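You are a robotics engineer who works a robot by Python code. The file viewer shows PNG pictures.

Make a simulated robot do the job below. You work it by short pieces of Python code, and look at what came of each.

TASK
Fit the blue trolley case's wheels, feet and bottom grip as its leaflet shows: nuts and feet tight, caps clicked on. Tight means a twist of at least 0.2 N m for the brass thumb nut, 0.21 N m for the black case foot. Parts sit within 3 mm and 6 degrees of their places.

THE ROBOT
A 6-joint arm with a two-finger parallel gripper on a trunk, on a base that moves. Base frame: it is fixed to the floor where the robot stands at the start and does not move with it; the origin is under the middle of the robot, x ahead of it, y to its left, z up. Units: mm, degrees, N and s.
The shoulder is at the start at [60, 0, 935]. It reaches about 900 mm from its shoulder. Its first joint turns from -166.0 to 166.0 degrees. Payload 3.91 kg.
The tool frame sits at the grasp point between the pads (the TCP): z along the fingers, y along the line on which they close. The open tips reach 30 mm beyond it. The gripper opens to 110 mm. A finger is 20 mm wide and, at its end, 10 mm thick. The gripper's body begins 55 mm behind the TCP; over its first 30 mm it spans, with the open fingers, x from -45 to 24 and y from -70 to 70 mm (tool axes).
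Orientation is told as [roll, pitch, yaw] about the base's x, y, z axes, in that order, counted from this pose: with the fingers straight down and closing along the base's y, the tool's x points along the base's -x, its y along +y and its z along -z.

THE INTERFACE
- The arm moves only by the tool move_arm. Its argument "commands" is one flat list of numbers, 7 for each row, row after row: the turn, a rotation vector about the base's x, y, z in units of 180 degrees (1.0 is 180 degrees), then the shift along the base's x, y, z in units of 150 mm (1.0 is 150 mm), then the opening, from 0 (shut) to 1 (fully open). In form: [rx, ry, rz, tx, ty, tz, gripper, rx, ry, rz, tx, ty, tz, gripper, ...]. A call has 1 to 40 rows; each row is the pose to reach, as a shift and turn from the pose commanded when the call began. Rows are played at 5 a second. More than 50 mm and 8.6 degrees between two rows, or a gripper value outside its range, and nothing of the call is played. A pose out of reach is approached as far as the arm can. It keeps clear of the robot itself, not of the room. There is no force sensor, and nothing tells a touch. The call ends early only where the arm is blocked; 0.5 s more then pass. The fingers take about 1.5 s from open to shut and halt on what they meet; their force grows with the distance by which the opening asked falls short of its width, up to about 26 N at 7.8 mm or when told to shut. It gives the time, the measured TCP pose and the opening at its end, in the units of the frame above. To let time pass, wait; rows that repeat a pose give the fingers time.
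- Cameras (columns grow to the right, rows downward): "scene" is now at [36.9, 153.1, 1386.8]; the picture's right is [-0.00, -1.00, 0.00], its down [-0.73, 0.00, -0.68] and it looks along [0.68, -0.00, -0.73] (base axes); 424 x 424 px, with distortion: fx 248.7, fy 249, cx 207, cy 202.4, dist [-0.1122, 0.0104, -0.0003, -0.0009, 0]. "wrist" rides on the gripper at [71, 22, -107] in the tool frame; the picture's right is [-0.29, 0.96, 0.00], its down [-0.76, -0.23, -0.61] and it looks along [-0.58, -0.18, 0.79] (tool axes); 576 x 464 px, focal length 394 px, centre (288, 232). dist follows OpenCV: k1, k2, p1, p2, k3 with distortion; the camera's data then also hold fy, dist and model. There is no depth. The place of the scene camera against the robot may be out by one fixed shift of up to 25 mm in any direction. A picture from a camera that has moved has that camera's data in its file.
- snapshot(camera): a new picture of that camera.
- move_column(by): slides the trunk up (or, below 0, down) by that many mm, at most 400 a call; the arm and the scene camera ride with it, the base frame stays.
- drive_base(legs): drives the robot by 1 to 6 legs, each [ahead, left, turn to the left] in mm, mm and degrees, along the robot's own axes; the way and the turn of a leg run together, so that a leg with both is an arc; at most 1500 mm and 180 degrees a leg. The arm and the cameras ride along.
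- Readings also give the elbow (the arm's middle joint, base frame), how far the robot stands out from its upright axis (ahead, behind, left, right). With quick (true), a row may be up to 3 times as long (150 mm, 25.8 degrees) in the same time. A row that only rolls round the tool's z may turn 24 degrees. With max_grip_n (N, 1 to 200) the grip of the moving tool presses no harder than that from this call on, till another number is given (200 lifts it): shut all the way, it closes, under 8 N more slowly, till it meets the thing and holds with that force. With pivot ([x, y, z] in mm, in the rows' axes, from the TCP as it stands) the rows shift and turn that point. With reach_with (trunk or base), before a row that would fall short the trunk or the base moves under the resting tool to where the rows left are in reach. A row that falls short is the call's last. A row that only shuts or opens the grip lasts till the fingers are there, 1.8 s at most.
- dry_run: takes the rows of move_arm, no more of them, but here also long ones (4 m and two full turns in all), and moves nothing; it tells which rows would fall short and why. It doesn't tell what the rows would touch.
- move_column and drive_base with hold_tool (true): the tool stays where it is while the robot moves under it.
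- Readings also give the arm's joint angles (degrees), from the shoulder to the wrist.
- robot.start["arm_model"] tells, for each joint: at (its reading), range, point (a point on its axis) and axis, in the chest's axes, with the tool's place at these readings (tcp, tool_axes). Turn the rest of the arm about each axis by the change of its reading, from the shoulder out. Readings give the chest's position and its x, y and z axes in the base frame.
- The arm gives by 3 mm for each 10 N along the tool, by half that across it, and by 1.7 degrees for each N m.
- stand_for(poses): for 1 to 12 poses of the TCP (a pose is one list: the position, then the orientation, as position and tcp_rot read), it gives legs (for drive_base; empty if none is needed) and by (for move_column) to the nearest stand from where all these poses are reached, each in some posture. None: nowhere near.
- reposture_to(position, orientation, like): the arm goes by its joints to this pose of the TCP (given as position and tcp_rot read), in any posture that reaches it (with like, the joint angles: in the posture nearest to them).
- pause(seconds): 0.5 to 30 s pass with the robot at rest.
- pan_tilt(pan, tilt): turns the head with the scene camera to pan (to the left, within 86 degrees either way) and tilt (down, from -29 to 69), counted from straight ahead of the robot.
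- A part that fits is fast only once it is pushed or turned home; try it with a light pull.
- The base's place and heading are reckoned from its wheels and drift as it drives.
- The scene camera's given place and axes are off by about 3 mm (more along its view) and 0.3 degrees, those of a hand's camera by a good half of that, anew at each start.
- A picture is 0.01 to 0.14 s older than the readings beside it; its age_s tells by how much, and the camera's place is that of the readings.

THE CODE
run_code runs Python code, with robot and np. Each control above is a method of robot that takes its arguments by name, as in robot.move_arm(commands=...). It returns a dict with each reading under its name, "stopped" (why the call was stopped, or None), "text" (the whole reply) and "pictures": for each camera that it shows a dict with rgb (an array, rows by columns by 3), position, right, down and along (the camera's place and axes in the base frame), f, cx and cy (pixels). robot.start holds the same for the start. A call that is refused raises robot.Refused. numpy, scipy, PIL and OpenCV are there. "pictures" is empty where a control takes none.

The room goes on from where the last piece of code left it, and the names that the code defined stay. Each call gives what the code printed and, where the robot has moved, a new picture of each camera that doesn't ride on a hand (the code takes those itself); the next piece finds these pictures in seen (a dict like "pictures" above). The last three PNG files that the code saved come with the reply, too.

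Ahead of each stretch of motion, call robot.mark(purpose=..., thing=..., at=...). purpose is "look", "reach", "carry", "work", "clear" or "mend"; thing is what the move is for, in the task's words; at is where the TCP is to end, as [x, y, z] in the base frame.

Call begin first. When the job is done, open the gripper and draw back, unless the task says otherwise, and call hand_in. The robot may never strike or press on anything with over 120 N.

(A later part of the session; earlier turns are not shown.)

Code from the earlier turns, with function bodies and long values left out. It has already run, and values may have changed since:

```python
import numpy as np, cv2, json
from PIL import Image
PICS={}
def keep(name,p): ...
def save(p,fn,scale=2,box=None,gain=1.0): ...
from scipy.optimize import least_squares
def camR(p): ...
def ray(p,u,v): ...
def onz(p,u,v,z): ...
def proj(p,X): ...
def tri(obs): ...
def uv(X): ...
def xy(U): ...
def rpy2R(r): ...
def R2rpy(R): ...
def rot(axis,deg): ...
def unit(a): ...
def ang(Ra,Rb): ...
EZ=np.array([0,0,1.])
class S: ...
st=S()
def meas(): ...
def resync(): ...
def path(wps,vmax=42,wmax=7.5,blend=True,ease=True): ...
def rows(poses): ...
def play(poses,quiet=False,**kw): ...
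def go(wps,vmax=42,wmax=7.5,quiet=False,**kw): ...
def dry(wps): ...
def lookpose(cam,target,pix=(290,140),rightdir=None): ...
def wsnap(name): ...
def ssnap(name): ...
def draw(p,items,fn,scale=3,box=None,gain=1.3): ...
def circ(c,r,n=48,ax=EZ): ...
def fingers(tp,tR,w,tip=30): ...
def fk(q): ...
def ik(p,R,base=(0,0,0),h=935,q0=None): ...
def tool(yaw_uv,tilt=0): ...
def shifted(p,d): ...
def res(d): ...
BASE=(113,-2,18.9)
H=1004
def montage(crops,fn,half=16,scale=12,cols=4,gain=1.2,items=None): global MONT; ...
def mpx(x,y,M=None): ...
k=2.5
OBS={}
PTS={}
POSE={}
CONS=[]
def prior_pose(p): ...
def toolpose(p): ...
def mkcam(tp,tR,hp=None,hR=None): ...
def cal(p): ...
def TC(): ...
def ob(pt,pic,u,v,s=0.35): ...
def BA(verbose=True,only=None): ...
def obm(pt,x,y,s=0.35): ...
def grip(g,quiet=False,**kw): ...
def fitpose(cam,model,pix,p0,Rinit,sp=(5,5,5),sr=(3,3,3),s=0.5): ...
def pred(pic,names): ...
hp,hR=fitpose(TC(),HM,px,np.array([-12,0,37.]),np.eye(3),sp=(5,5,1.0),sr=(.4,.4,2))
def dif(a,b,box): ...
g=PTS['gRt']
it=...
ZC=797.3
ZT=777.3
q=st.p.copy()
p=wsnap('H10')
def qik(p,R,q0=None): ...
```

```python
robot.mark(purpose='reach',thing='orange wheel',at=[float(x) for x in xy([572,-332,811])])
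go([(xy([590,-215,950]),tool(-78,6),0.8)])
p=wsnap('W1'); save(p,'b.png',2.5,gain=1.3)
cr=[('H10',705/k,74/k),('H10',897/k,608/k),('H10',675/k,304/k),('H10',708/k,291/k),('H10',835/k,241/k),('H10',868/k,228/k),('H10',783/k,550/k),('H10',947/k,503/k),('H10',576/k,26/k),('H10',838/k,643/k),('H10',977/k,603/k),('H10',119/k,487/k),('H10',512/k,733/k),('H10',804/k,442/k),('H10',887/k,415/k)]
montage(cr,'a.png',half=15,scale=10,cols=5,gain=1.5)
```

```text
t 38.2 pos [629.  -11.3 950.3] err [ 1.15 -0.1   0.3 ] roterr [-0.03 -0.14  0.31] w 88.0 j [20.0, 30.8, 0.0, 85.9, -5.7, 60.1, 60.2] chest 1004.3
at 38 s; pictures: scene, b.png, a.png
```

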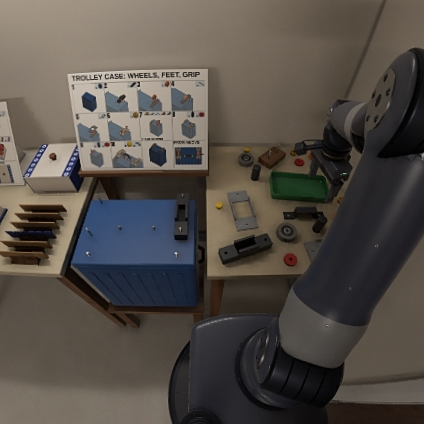

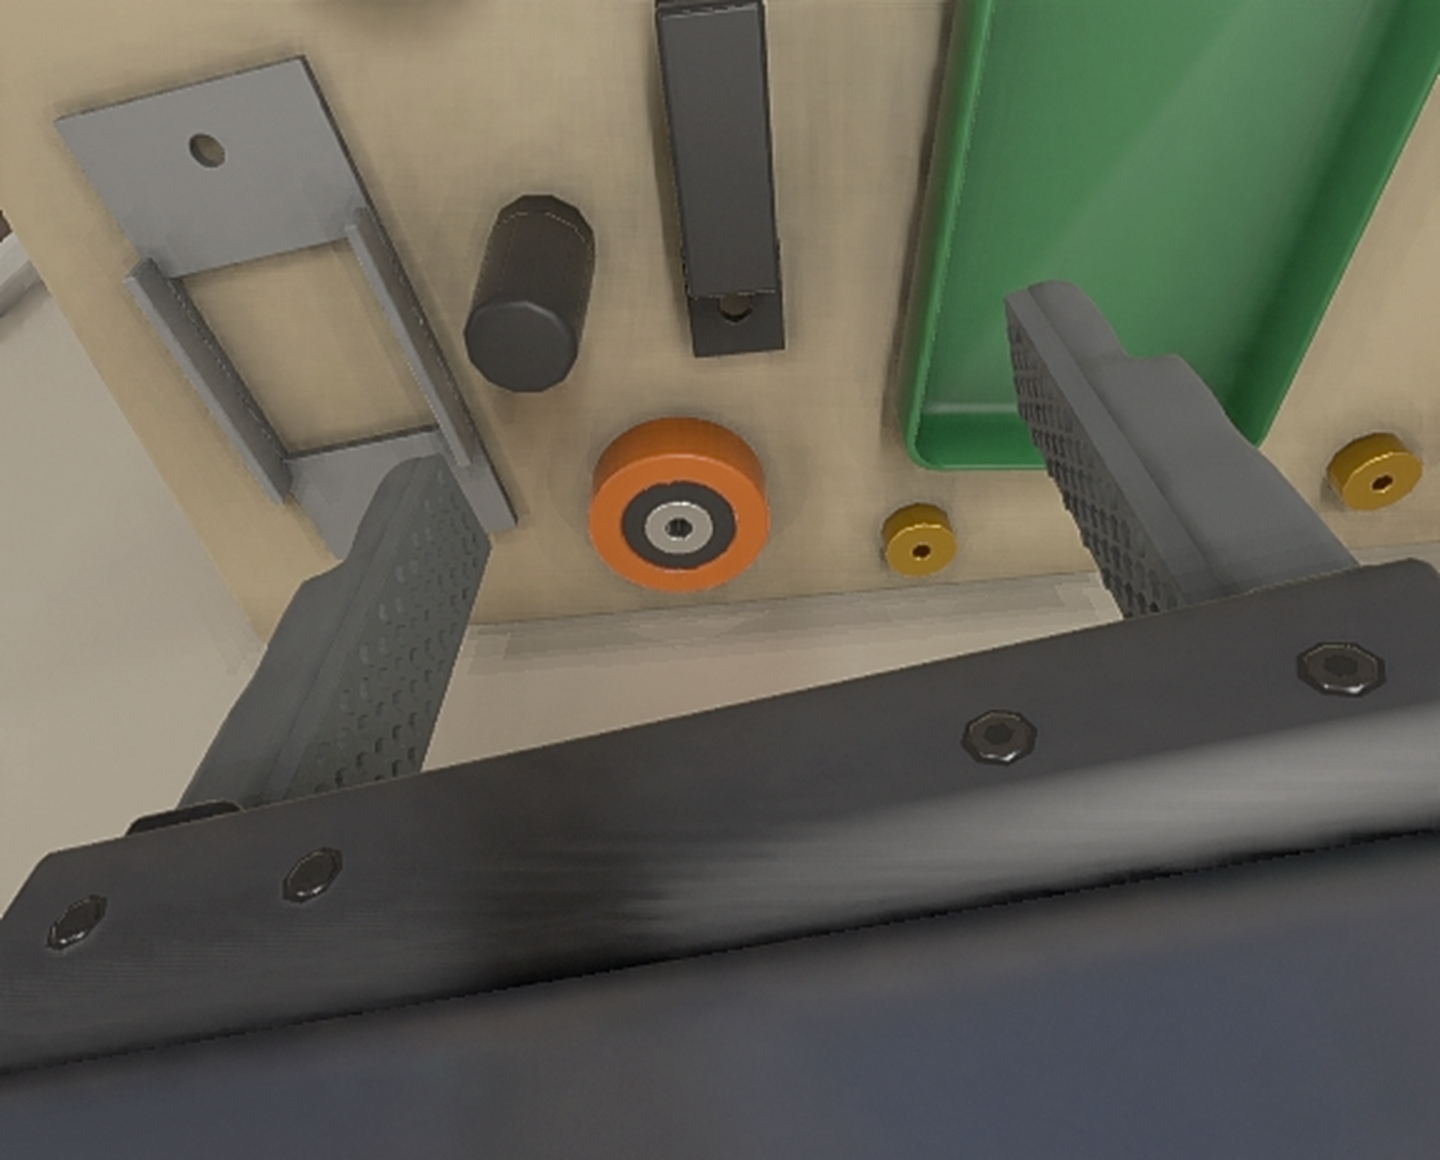

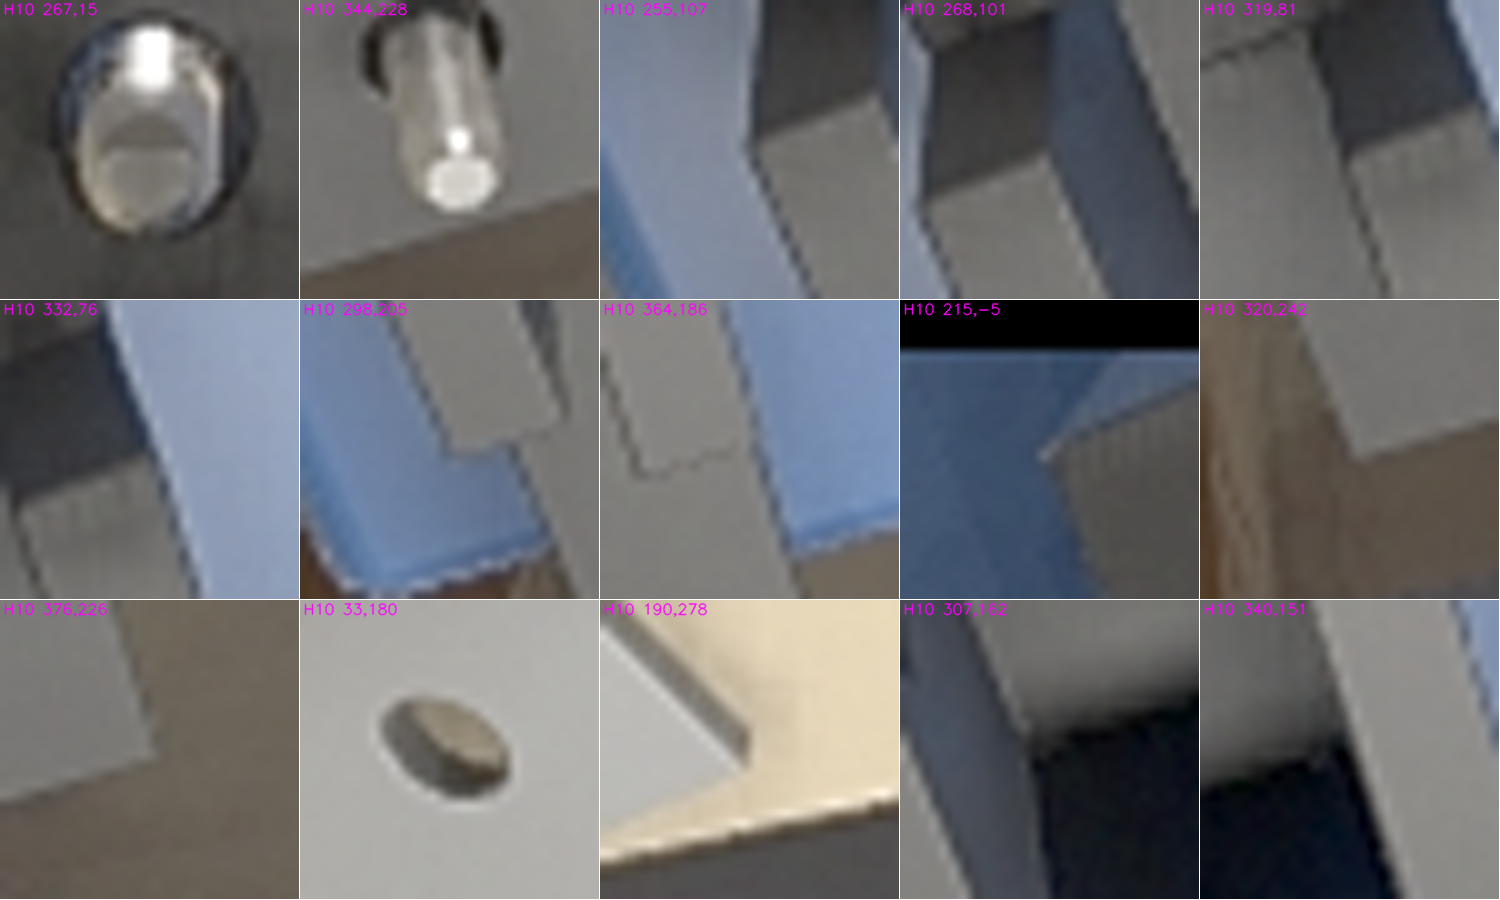

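```python
obm('sR2t',144,168,0.5); obm('sR1t',460,183); obm('plA_h2',446,748); obm('plA_c',748,768)
hpx=[mpx(*a)[1:] for a in [(752,153),(1046,153),(1349,158),(152,449),(450,459),(640,478),(1043,458),(1359,461),(157,756)]]
flo=[mpx(1032,745)[1:],mpx(1335,735)[1:]]
BA(only=['s'])
# housing frame in the world: x along +u, y along +v, z up
HW=[[-31,-18.8,46],[-31,-12.2,46],[-31,12.2,46],[-31,18.8,46],[31,-18.8,46],[31,12.2,46],[-77,-18.8,29],[77,-18.8,29],[77,18.8,29]]
Ruv=rot(EZ,19)
hRp,hRR=fitpose(cal('H10'),HW,hpx,xy([569.7,176.4,ZC]),Ruv,sp=(3,3,1.5),sr=(.1,.1,2)); print(uv(hRp))
for (u,v),X in zip(hpx,HW): print(X,hRR.T@(onz(cal('H10'),u,v,hRp[2]+X[2])-hRp))
for u,v in flo:
    o,d=ray(cal('H10'),u,v); oo=hRR.T@(o-hRp); dd=hRR.T@d; print('floor',oo+dd*(31-oo[0])/dd[0])
c=cal('W1')
print('hub',uv(onz(c,679/k,527/k,ZT+22)),'edges',uv(onz(c,588/k,527/k,ZT+22)),uv(onz(c,771/k,520/k,ZT+22)))
print('wall',uv(onz(c,470/k,625/k,ZT)),uv(onz(c,1090/k,572/k,ZT)))
print('n4',uv(onz(c,921/k,551/k,ZT+12)),'n3',uv(onz(c,1382/k,482/k,ZT+12)))
print('foot base',uv(onz(c,545/k,240/k,ZT)),[uv(onz(c,520/k,347/k,ZT+h)) for h in (50,55,60)])
print('grip',uv(onz(c,735/k,307/k,ZT+4)),uv(onz(c,695/k,357/k,ZT+4)),uv(onz(c,785/k,349/k,ZT+4)))
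print('tray',uv(onz(c,908/k,455/k,ZT+25)),uv(onz(c,935/k,468/k,ZT+25)),'plateB',uv(onz(c,517/k,527/k,ZT+3)),uv(onz(c,207/k,150/k,ZT+3)))
```

```text
HE [ 1.61 -0.67  0.52  0.09 -0.02  0.05] sd [0.37 0.32 0.47 0.1  0.11 0.09] rms px 0.15 tool px 1.49 pose rms [0.42 0.58 0.19 0.01 0.01 0.01]
  sR2t [507.64 175.38 840.73] [0.36 0.31 0.75]
  sR1t [631.81 177.04 840.75] [0.49 0.33 0.73]
  sR2b [507.31 175.72 797.31] [0.95 0.54 3.  ]
fit [482.8  352.3  797.56] [-0.06  0.1   0.86] sd [0.19 0.11 0.36 0.1  0.09 0.1 ] res [-0.4 -1.2  0.2 -0.3 -0.8 -0.1  0.   0.4  0.6 -0.  -0.   0.   0.4  0.5 -0.3  0.3  0.5  0.6]
[571.19 175.92 797.56]
[-31, -18.8, 46] [-30.34 -18.86  45.94]
[-31, -12.2, 46] [-30.9  -12.36  45.94]
[-31, 12.2, 46] [-30.8   12.52  45.95]
[-31, 18.8, 46] [-31.14  18.83  45.95]
[31, -18.8, 46] [ 30.84 -19.12  46.05]
[31, 12.2, 46] [30.93 12.23 46.06]
[-77, -18.8, 29] [-77.23 -18.9   28.85]
[77, -18.8, 29] [ 76.69 -18.48  29.14]
[77, 18.8, 29] [76.3  18.61 29.15]
floor [ 31.   -11.99   0.82]
floor [31.   10.28 -0.03]
hub [ 570.98 -338.    799.3 ] edges [ 541.3  -334.89  799.3 ] [ 601.33 -338.16  799.3 ]
wall [ 482.7  -397.53  777.3 ] [ 721.89 -394.92  777.3 ]
n4 [ 653.95 -366.31  789.3 ] n3 [ 808.57 -351.39  789.3 ]
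foot base [ 542.64 -246.91  777.3 ] [array([ 540.3 , -251.98,  827.3 ]), array([ 541.5 , -249.21,  832.3 ]), array([ 542.7 , -246.44,  837.3 ])]
grip [ 594.85 -270.52  781.3 ] [ 581.51 -286.    781.3 ] [ 609.11 -285.9   781.3 ]
tray [ 644.47 -314.03  802.3 ] [ 653.18 -319.91  802.3 ] plateB [ 512.57 -347.97  780.3 ] [ 460.77 -213.55  780.3 ]
at 38 s; pictures: none, as the robot has not moved
```

```python
def inpart(cam,u,v,p0,R_,axis,val):
    o,d=ray(cam,u,v); oo=R_.T@(o-p0); dd=R_.T@d; return oo+dd*(val-oo[axis])/dd[axis]
for a,b in [(727,637),(830,615)]: print(inpart(TC(),a/k,b/k,hp,hR,0,-31))
im=PICS['H8']['rgb']; save(im,'a.png',8,box=(205,135,365,295),gain=2.2)
save(PICS['W1'],'b.png',10,box=(225,160,320,245),gain=1.2)
```

```text
[-31.   -12.54  -2.91]
[-31.     7.32  -3.32]
at 38 s; pictures: a.png, b.png
```

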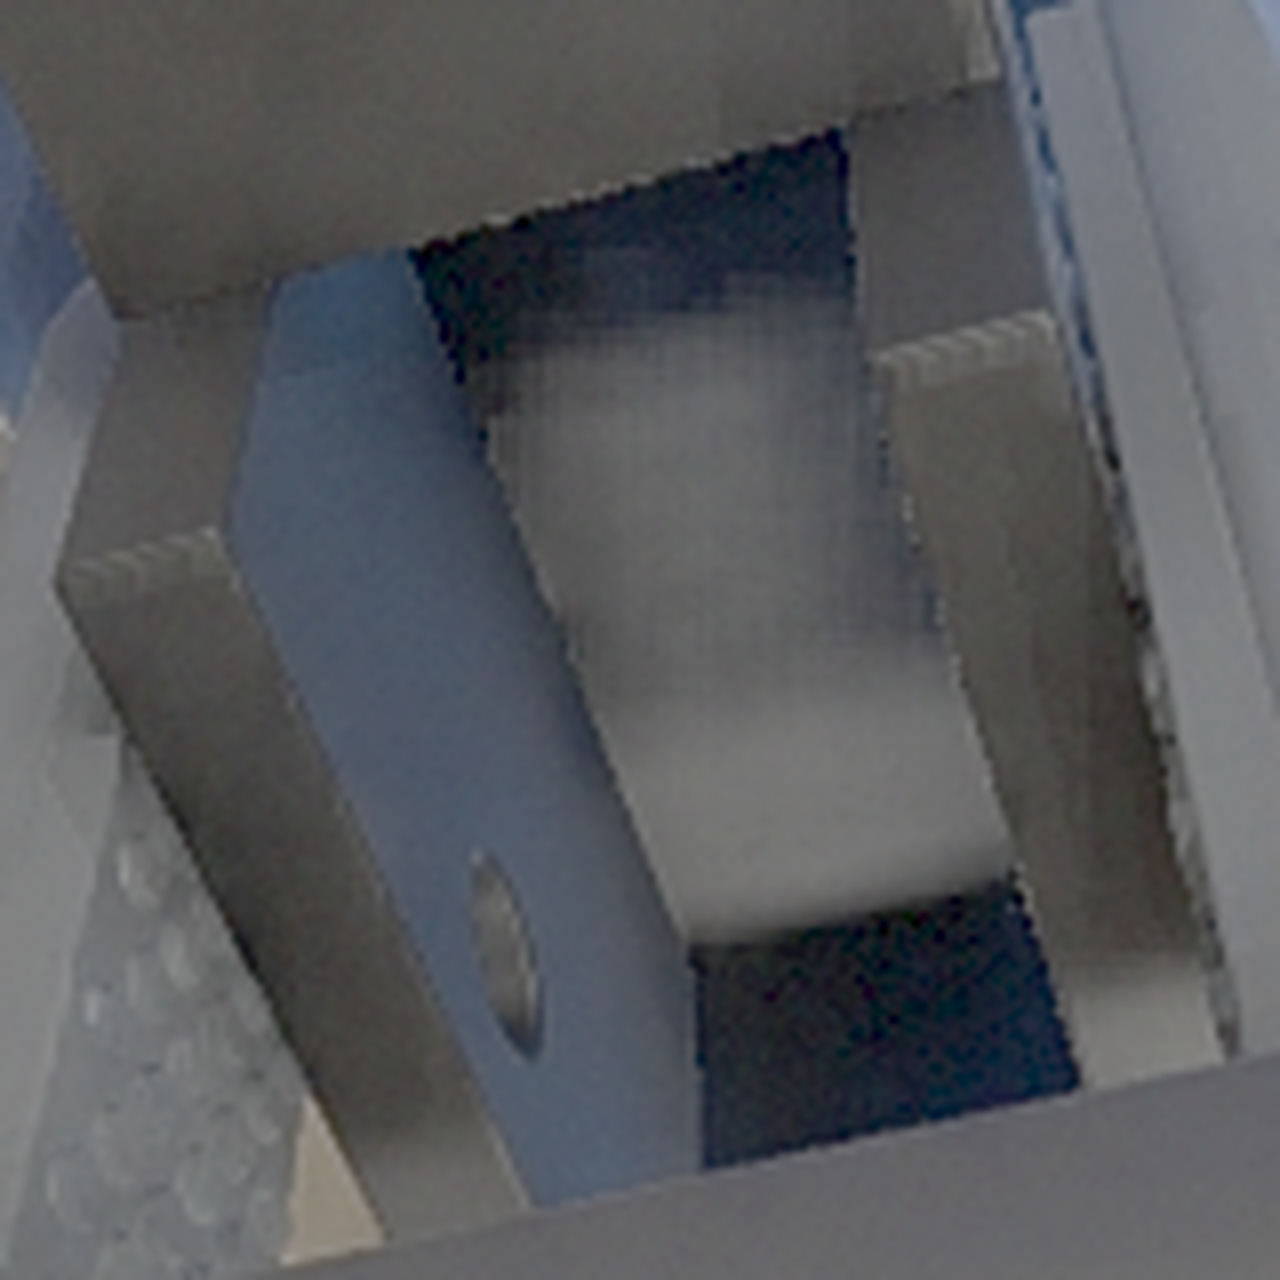

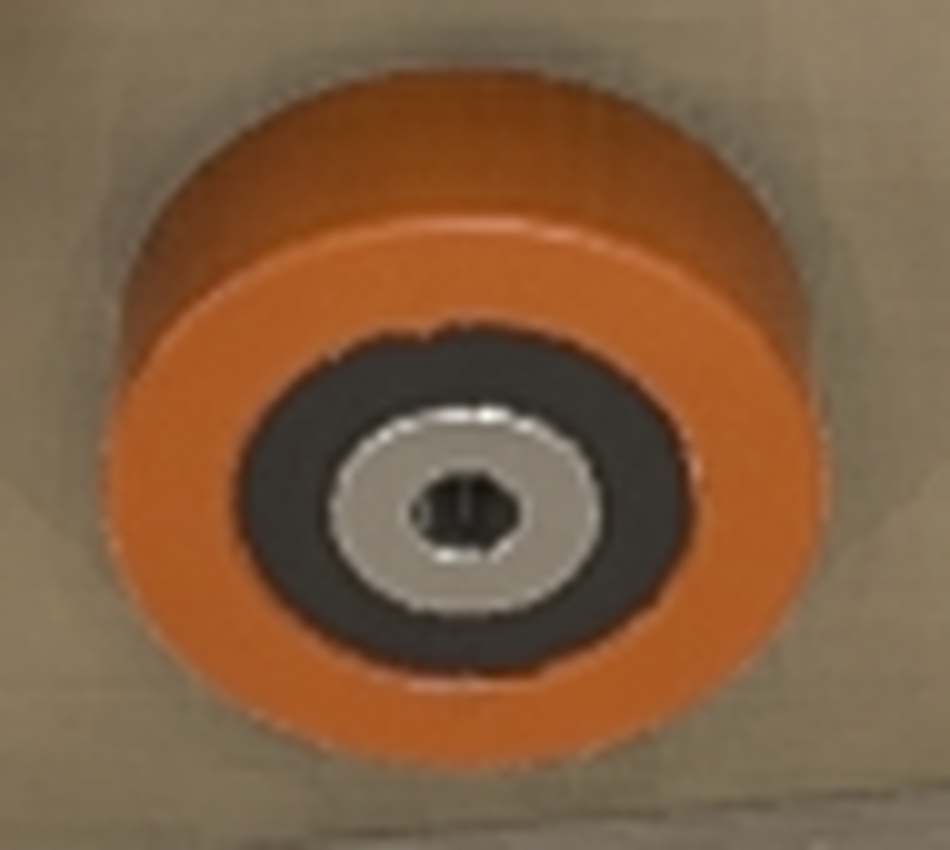

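```python
Rw=tool(-90,30)
wc=xy([571,-338,ZT+11.3])
go([(wc-Rw[:,2]*(26+62),Rw,0.7)])
p=wsnap('W2'); save(p,'b.png',2.5,gain=1.3)
```

```text
t 40.0 pos [637.5 -91.6 865.1] err [1.89 0.48 0.29] roterr [-0.04 -0.2   0.3 ] w 77.6 j [20.1, 40.6, 0.0, 94.0, -43.7, 42.8, 101.8] chest 1004.3
at 40 s; pictures: scene, b.png
```

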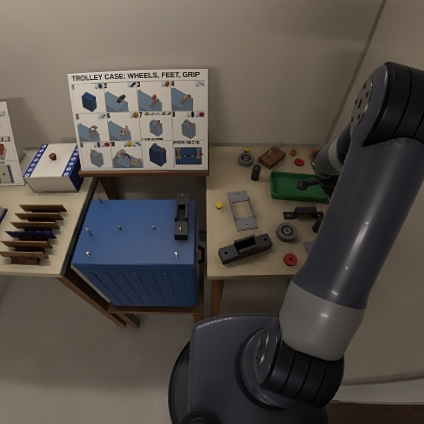

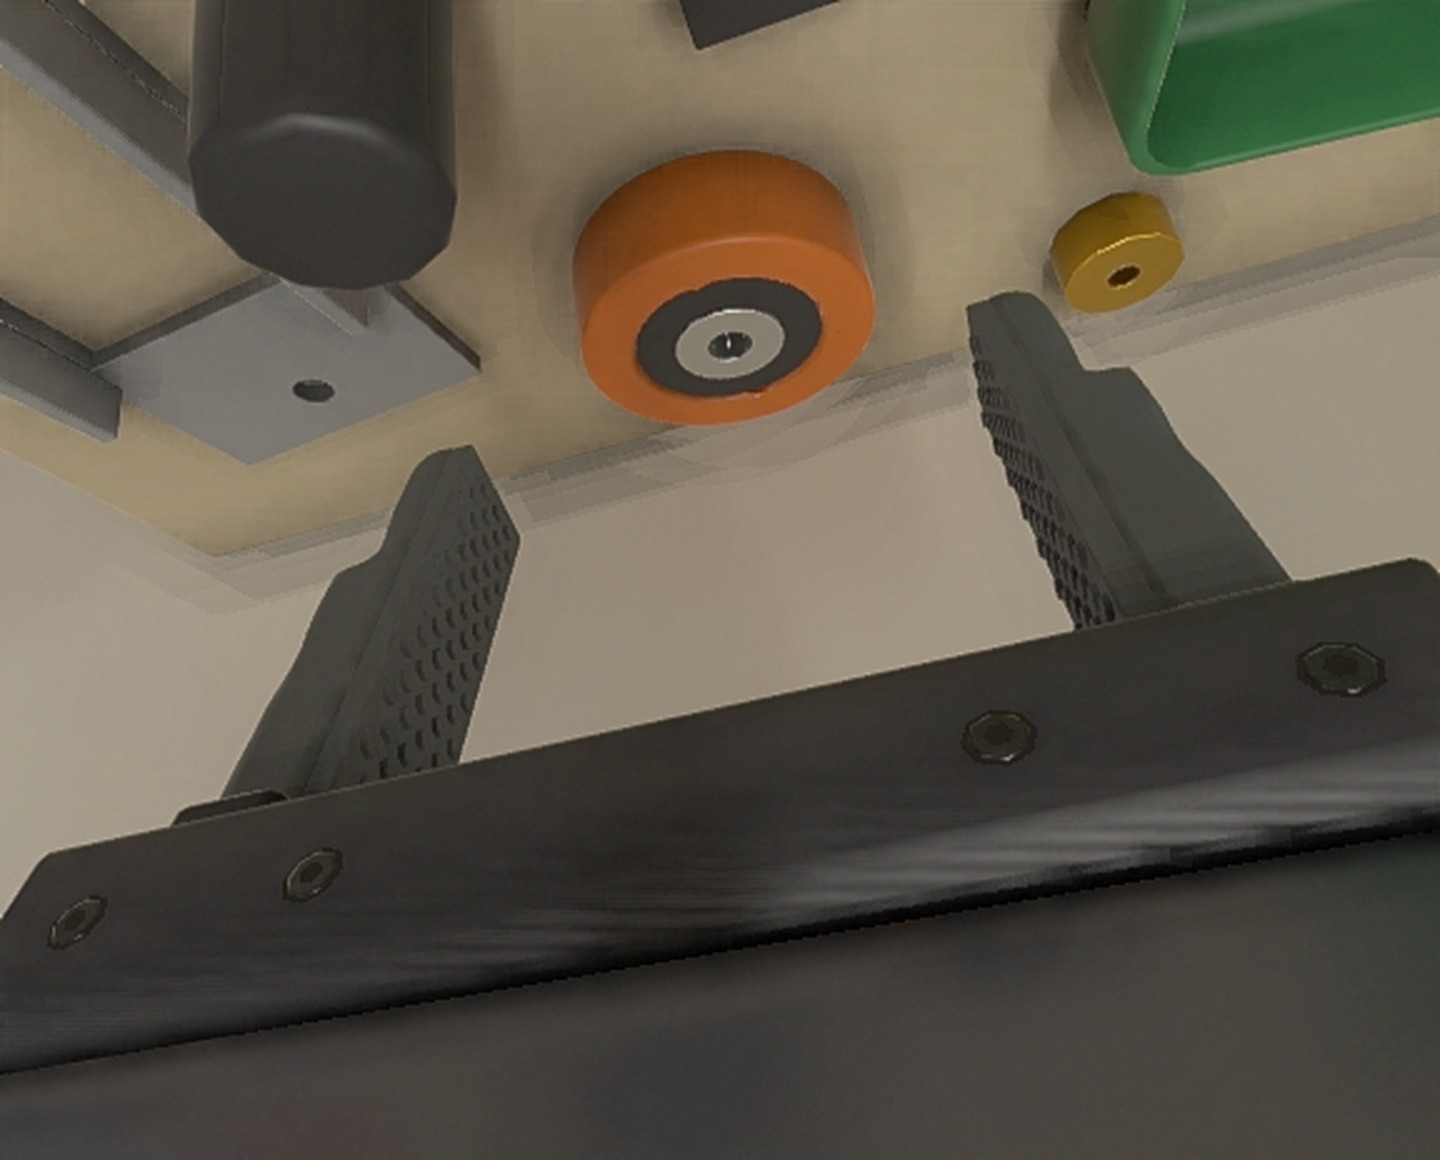

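```python
from scipy.ndimage import map_coordinates, gaussian_filter
def edgefind(img,q,n,rng,sig=0.7):
    s_=np.arange(-rng-1,rng+1.01,0.25)
    pts=q[:,None,:]+s_[None,:,None]*n[:,None,:]-0.5
    V=np.stack([map_coordinates(img[...,c],[pts[...,1],pts[...,0]],order=1,mode='nearest') for c in range(3)],-1)
    G=np.linalg.norm(V[:,4:]-V[:,:-4],axis=-1); ss=s_[2:-2]
    i=np.clip((G*np.exp(-0.5*(ss/(1.2*rng))**2)).argmax(1),2,len(ss)-3); r_=np.arange(len(q))
    a,b,c=G[r_,i-2],G[r_,i],G[r_,i+2]; den=a-2*b+c
    off=np.where(den<-1e-6,0.5*(a-c)/np.minimum(den,-1e-6),0)
    return ss[i]+np.clip(off,-1,1)*0.5,b
def edgefit(model,x0,cams,sig0,rngs=(5,3,2),thr=5,show=None,box=None,scale=6,quiet=False,gain=1.4):
    """model(x,cam)-> list of 3D polylines (same lengths on each call)"""
    x=np.array(x0,float); x0=x.copy(); sig0=np.array(sig0,float)
    imgs=[gaussian_filter(c['rgb'].astype(float),(0.6,0.6,0)) for c in cams]
    def pj(x,c):
        Q=[];N=[]
        for L in model(x,c):
            q=proj(c,L); t=np.gradient(q,axis=0); t/=np.linalg.norm(t,axis=1)[:,None]+1e-9; Q.append(q); N.append(t[:,::-1]*[1,-1])
        return np.vstack(Q),np.vstack(N)
    for rg in rngs:
        D=[]
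        for c,im in zip(cams,imgs):
            q,n=pj(x,c); s_,g=edgefind(im,q,n,rg)
            ok=(g>thr)&(q[:,0]>2)&(q[:,0]<im.shape[1]-2)&(q[:,1]>2)&(q[:,1]<im.shape[0]-2)
            if 'mask' in c: ok&=c['mask'][np.clip(q[:,1].astype(int),0,463),np.clip(q[:,0].astype(int),0,575)]
            D.append((q+s_[:,None]*n,n,ok))
        def f(x):
            return np.r_[np.concatenate([((pj(x,c)[0]-t)*n).sum(1)[ok] for c,(t,n,ok) in zip(cams,D)])/0.5,(x-x0)/sig0]
        o=least_squares(f,x,loss='cauchy',f_scale=1.5,x_scale=np.minimum(sig0,1)); x=o.x
    e=o.fun[:-len(x)]*0.5
    if not quiet: print('edgefit',x,'n',len(e),'med',np.median(np.abs(e)).round(2),'inl',(np.abs(e)<0.8).mean().round(2))
    if show:
        ims=[]
        for c in cams:
            q,_=pj(x,c); m=q.mean(0); h=int(max(np.ptp(q[:,0]),np.ptp(q[:,1]))/2+12)
            x0_,y0_=int(m[0])-h,int(m[1])-h; sc=700/(2*h)
            im=cv2.copyMakeBorder(c['rgb'],400,400,400,400,cv2.BORDER_CONSTANT)[y0_+400:y0_+400+2*h,x0_+400:x0_+400+2*h]
            im=cv2.resize((255*(im/255.)**(1/gain)).astype(np.uint8),(700,700),interpolation=cv2.INTER_CUBIC)
            for a in (q-[x0_,y0_])*sc-0.5: cv2.circle(im,tuple(np.round(a*16).astype(int)),20,(0,255,0),-1,cv2.LINE_AA,4)
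            ims.append(im)
        Image.fromarray(np.hstack(ims)).save(show)
    return x
def arc(c,r,ax,toward,half,n=24):
    ax=unit(ax); a=np.array(toward,float)-c; a=unit(a-ax*(a@ax)); b=np.cross(ax,a)
    t=np.radians(np.linspace(-half,half,n)); return np.array(c,float)+r*(np.outer(np.cos(t),a)+np.outer(np.sin(t),b))
def cyl_edges(top,bot,r,cam,topfull=True,hole=None,bh=75):
    top=np.array(top,float); bot=np.array(bot,float); ax=top-bot; P=cam['position']
    L=[arc(top,r,ax,P,176,48) if topfull else arc(top,r,ax,2*top-P,80),arc(bot,r,ax,P,bh)]
    if hole: L.append(arc(top,hole,ax,P,170,16))
    return L
cr=[('W1',679/k,527/k),('W2',730/k,345/k),('W1',921/k,551/k),('W2',1123/k,276/k),('W1',695/k,357/k),('W2',698/k,49/k),('W1',515/k,528/k),('W2',478/k,371/k),('W1',207/k,150/k),('W2',313/k,390/k),('W1',1382/k,482/k),('W1',785/k,349/k)]
montage(cr,'a.png',half=15,scale=10,cols=4,gain=1.5)
```

```text
at 40 s; pictures: a.png
```

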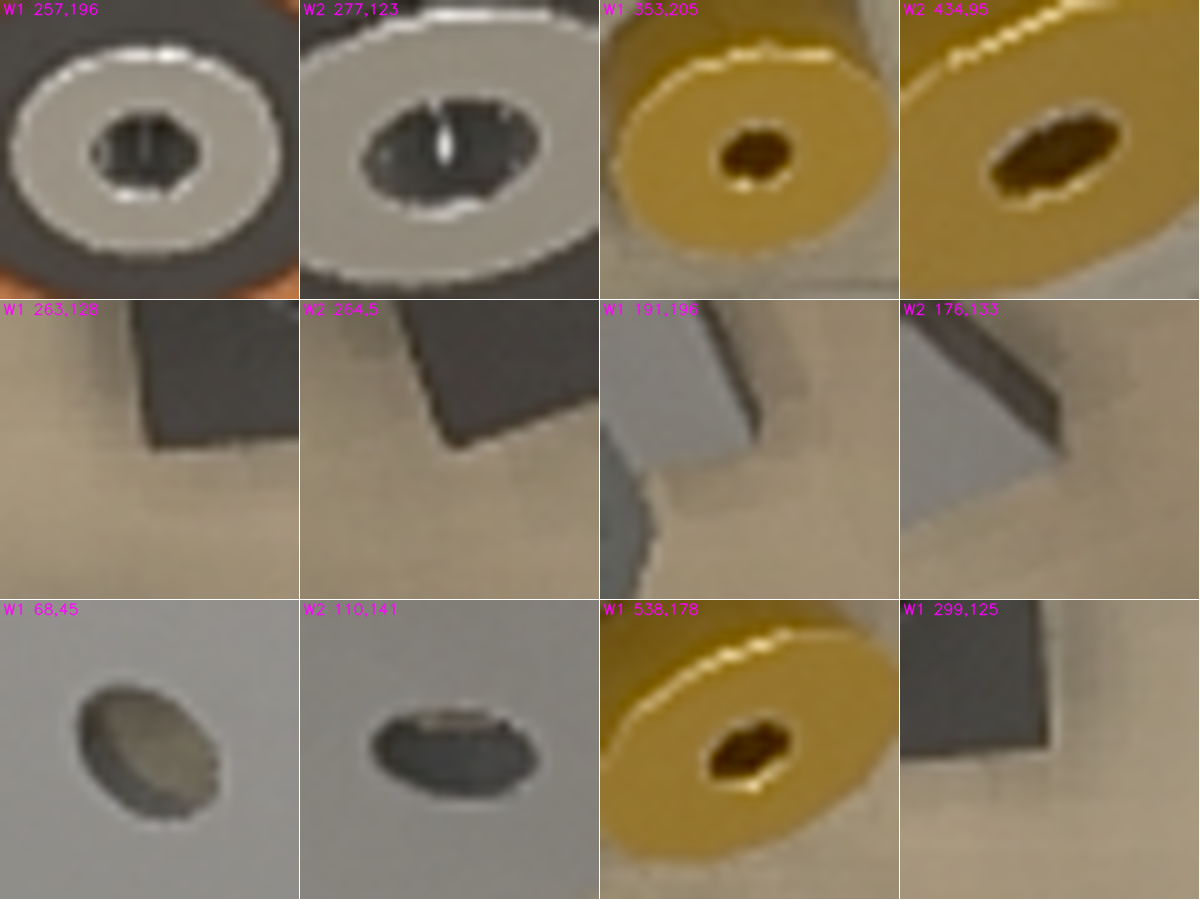

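```python
for a in [('or1',146,152),('or1',451,153),('n4',756,156),('n4',1055,157),('grip_c',149,451),('grip_c',454,451),('plB_c',757,446),('plB_c',1064,456),('plB_h1',148,753),('plB_h2',455,755),('n2',749,752)]: obm(*a)
PTS['plB_h1']=onz(cal('W1'),*OBS['plB_h1']['W1'][:2],780.6); PTS['plB_h2']=onz(cal('W2'),*OBS['plB_h2']['W2'][:2],780.6)
CONS.append(lambda D:[(D[n][2]-D['plA_h'][2])/0.3 for n in('plB_c','plB_h1','plB_h2')]+[(np.linalg.norm(D['plB_h2']-D['plB_h1'])-np.linalg.norm(D['sR1t']-D['sR2t']))/0.2])
BA(only=['or','n','grip','plB','plA_h'])
def cylm(x,c): return cyl_edges([x[0],x[1],x[3]],[x[0],x[1],x[4]],x[2],c)
g=PTS['or1']; xw=edgefit(cylm,[g[0],g[1],30,g[2]-1,ZT],[cal('W1'),cal('W2')],[3,3,2,3,3],show='a.png'); print(uv(xw[:2]))
g=PTS['n4']; xn=edgefit(cylm,[g[0],g[1],12.5,g[2],ZT],[cal('W1'),cal('W2')],[3,3,2,3,3],show='b.png'); print(uv(xn[:2]))
```

```text
HE [ 1.73 -0.67  0.45  0.09 -0.05  0.04] sd [0.35 0.31 0.46 0.1  0.11 0.08] rms px 0.14 tool px 1.4 pose rms [0.39 0.53 0.18 0.01 0.01 0.01]
  plA_h [679.67  -4.18 781.81] [0.64 0.5  0.78]
  plA_h2 [557.16 -24.93 781.81] [0.58 0.69 0.81]
  or1 [ 571.17 -338.44  799.85] [0.58 1.57 1.37]
  n4 [ 654.33 -367.12  789.33] [1.14 1.5  1.41]
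  grip_c [ 581.78 -285.39  783.53] [0.63 1.78 2.4 ]
  plB_c [ 513.26 -346.94  781.77] [0.51 1.   0.83]
  plB_h1 [ 461.61 -213.74  781.78] [0.64 0.77 0.85]
  plB_h2 [ 477.62 -337.01  781.93] [0.6  0.94 0.79]
edgefit [ 650.33 -134.44   29.59  798.7   778.58] n 144 med 0.18 inl 0.99
[ 571.13 -338.85]
edgefit [ 737.99 -133.77   12.4   789.14  777.74] n 144 med 0.16 inl 0.98
[ 654.24 -366.75]
at 40 s; pictures: a.png, b.png
```

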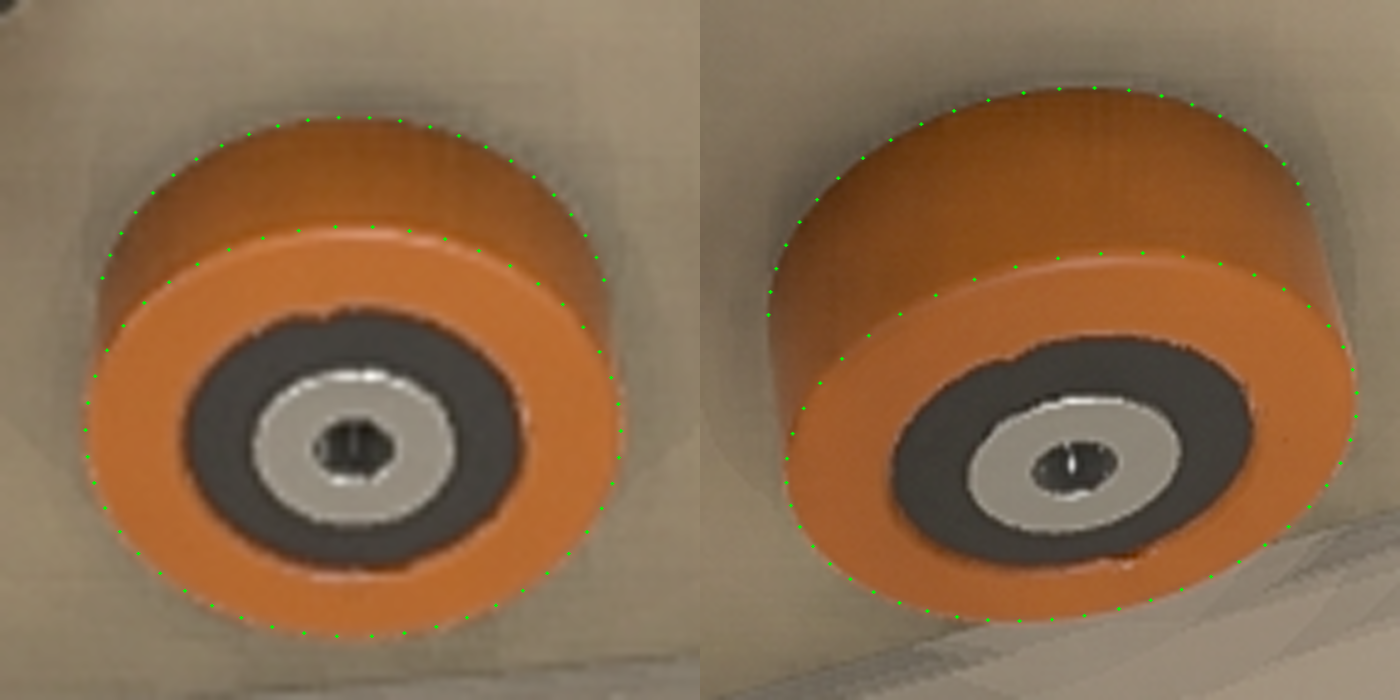

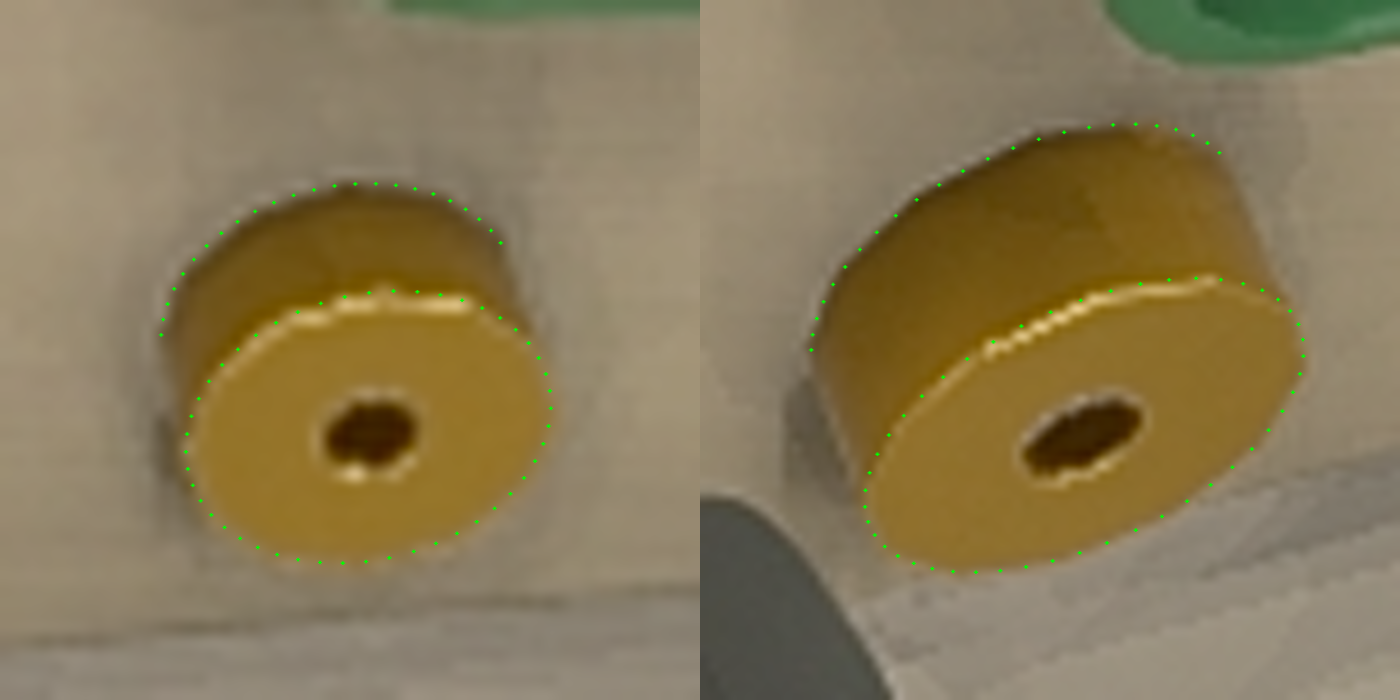

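```python
ZT=777.7
def perr(name): 
    p=PICS[name]; return (POSE[name] if name in POSE else prior_pose(p))[0]-p['cp']
print(perr('W2'))
wc=np.array([xw[0],xw[1],788.8])
pg=wc-Rw[:,2]*26.3-perr('W2')*0.8
go([(pg,Rw,0.67)],vmax=22)
grip(0)
p=wsnap('W3'); save(p,'b.png',2.5,gain=1.3)
```

```text
[ 0.49  1.53 -0.4 ]
t 41.6 pos [ 645.4 -122.2  813.4] err [-0.26  1.03  1.51] roterr [-0.   0.   0.1] w 73.8 j [24.2, 48.4, 0.0, 91.8, -49.0, 37.2, 104.8] chest 1004.3
t 42.7 pos [ 646.  -123.2  813.1] err [0.34 0.03 1.21] roterr [ 0.03 -0.08  0.05] w 58.8 j [24.2, 48.3, 0.0, 92.0, -49.1, 37.0, 105.0] chest 1004.3
at 43 s; pictures: scene, b.png
```

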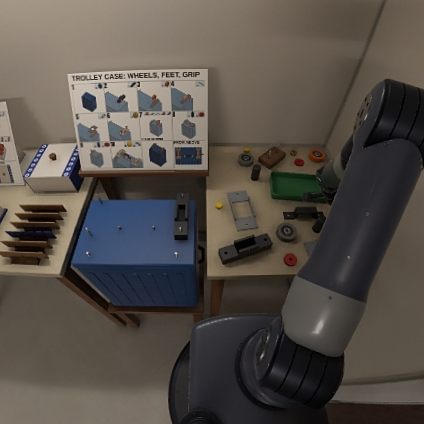

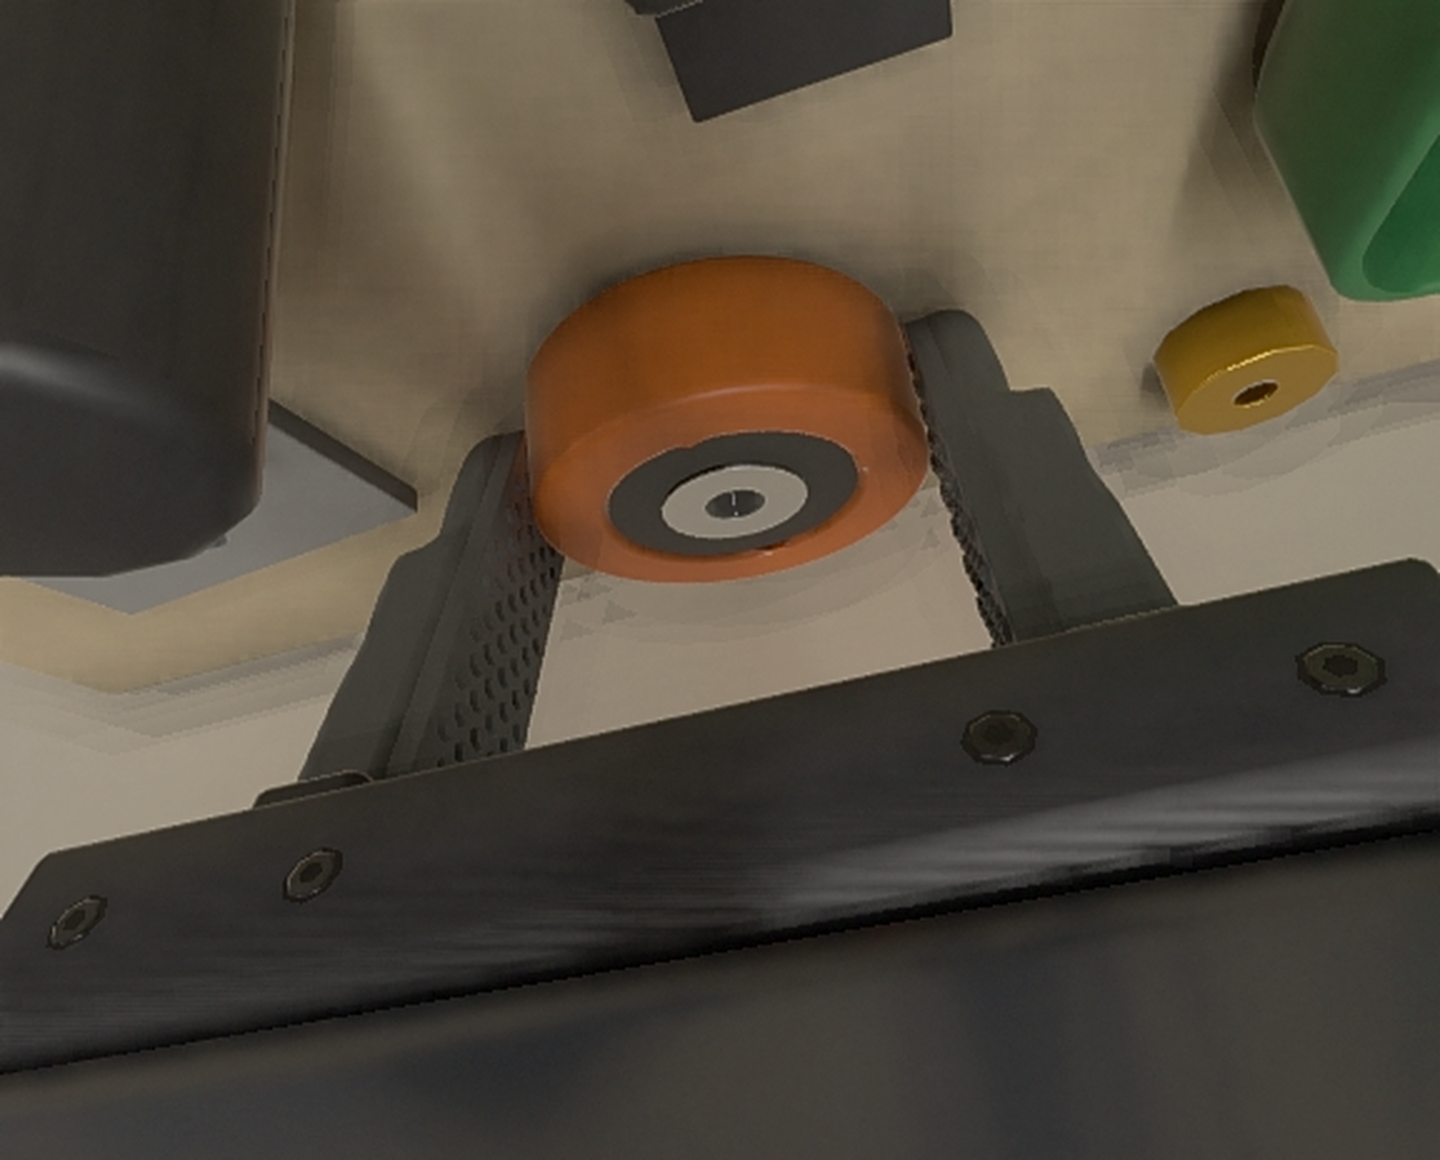

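```python
Rwp=tool(-90+0.8,-60)
robot.mark(purpose='carry',thing='orange wheel',at=[float(x) for x in xy([571,153,864])])
wps=[(pg+xy([0,14,45]),Rw,0,22),(xy([571,-255,915]),tool(-90,15),0),(xy([571,-40,935]),tool(-90,-28),0),(xy([571,135,905]),Rwp,0)]
dry(wps)
go(wps)
p=wsnap('W4'); save(p,'b.png',2.5,gain=1.3)
```

```text
16 every row is in reach
t 47.1 pos [496.3 311.4 906.9] err [ 0.36 -2.14  1.9 ] roterr [ 0.15 -0.11  0.14] w 58.8 j [0.5, 42.5, 0.0, 99.6, 69.7, 67.6, 41.3] chest 1004.3
at 47 s; pictures: scene, b.png
```

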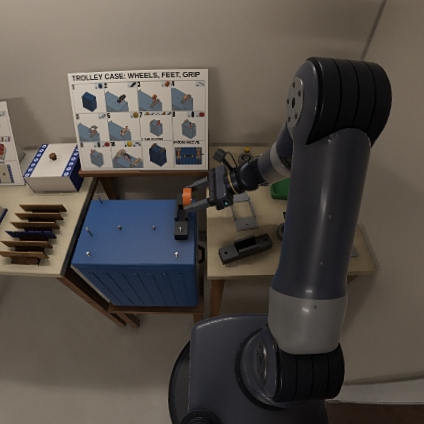

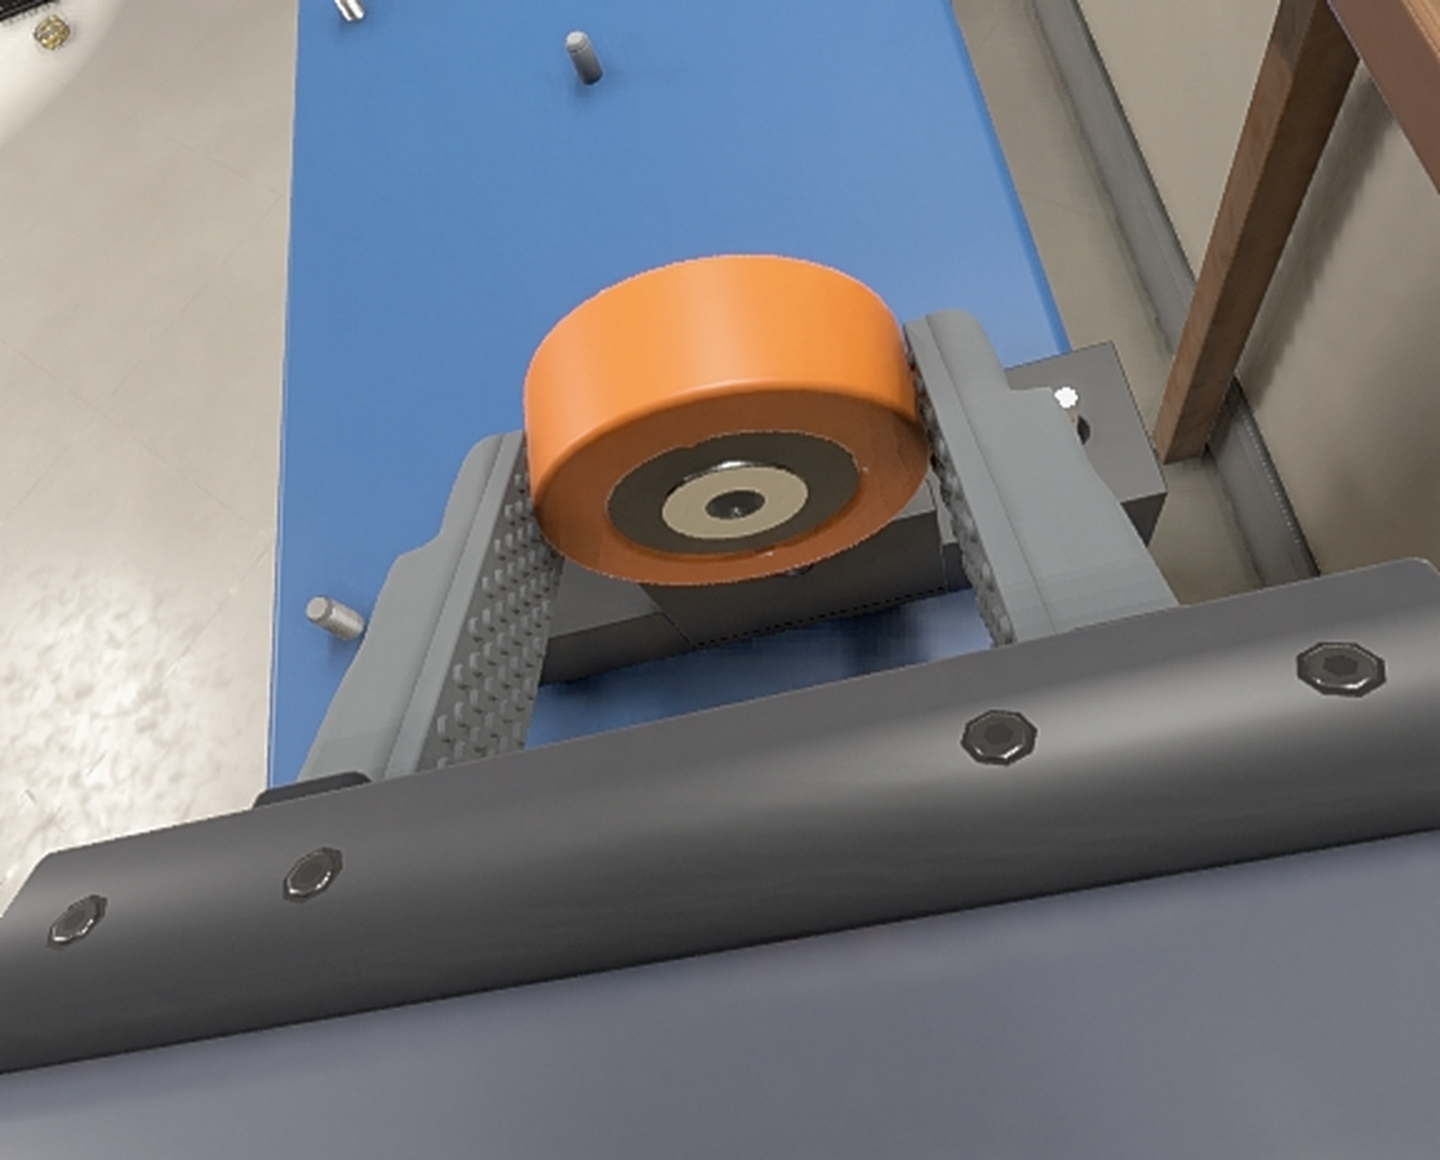

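```python
PTS['fRt']=onz(cal('C2'),*OBS['fRt']['C2'][:2],812); PTS['gLt']=onz(cal('C2'),*OBS['gLt']['C2'][:2],811.6)
CONS.append(lambda D:(D['gLt'][2]-D['gRt'][2])/0.15)
montage(pred('W4',['sR1t','gRt'])+[('W4',320/k,609/k),('W4',1113/k,341/k),('W4',1167/k,491/k)]+pred('W3',['n4','plB_c','grip_c'])+[('W3',735/k,503/k),('W4',735/k,503/k)],'a.png',half=15,scale=10,cols=5,gain=1.3)
```

```text
at 47 s; pictures: a.png
```

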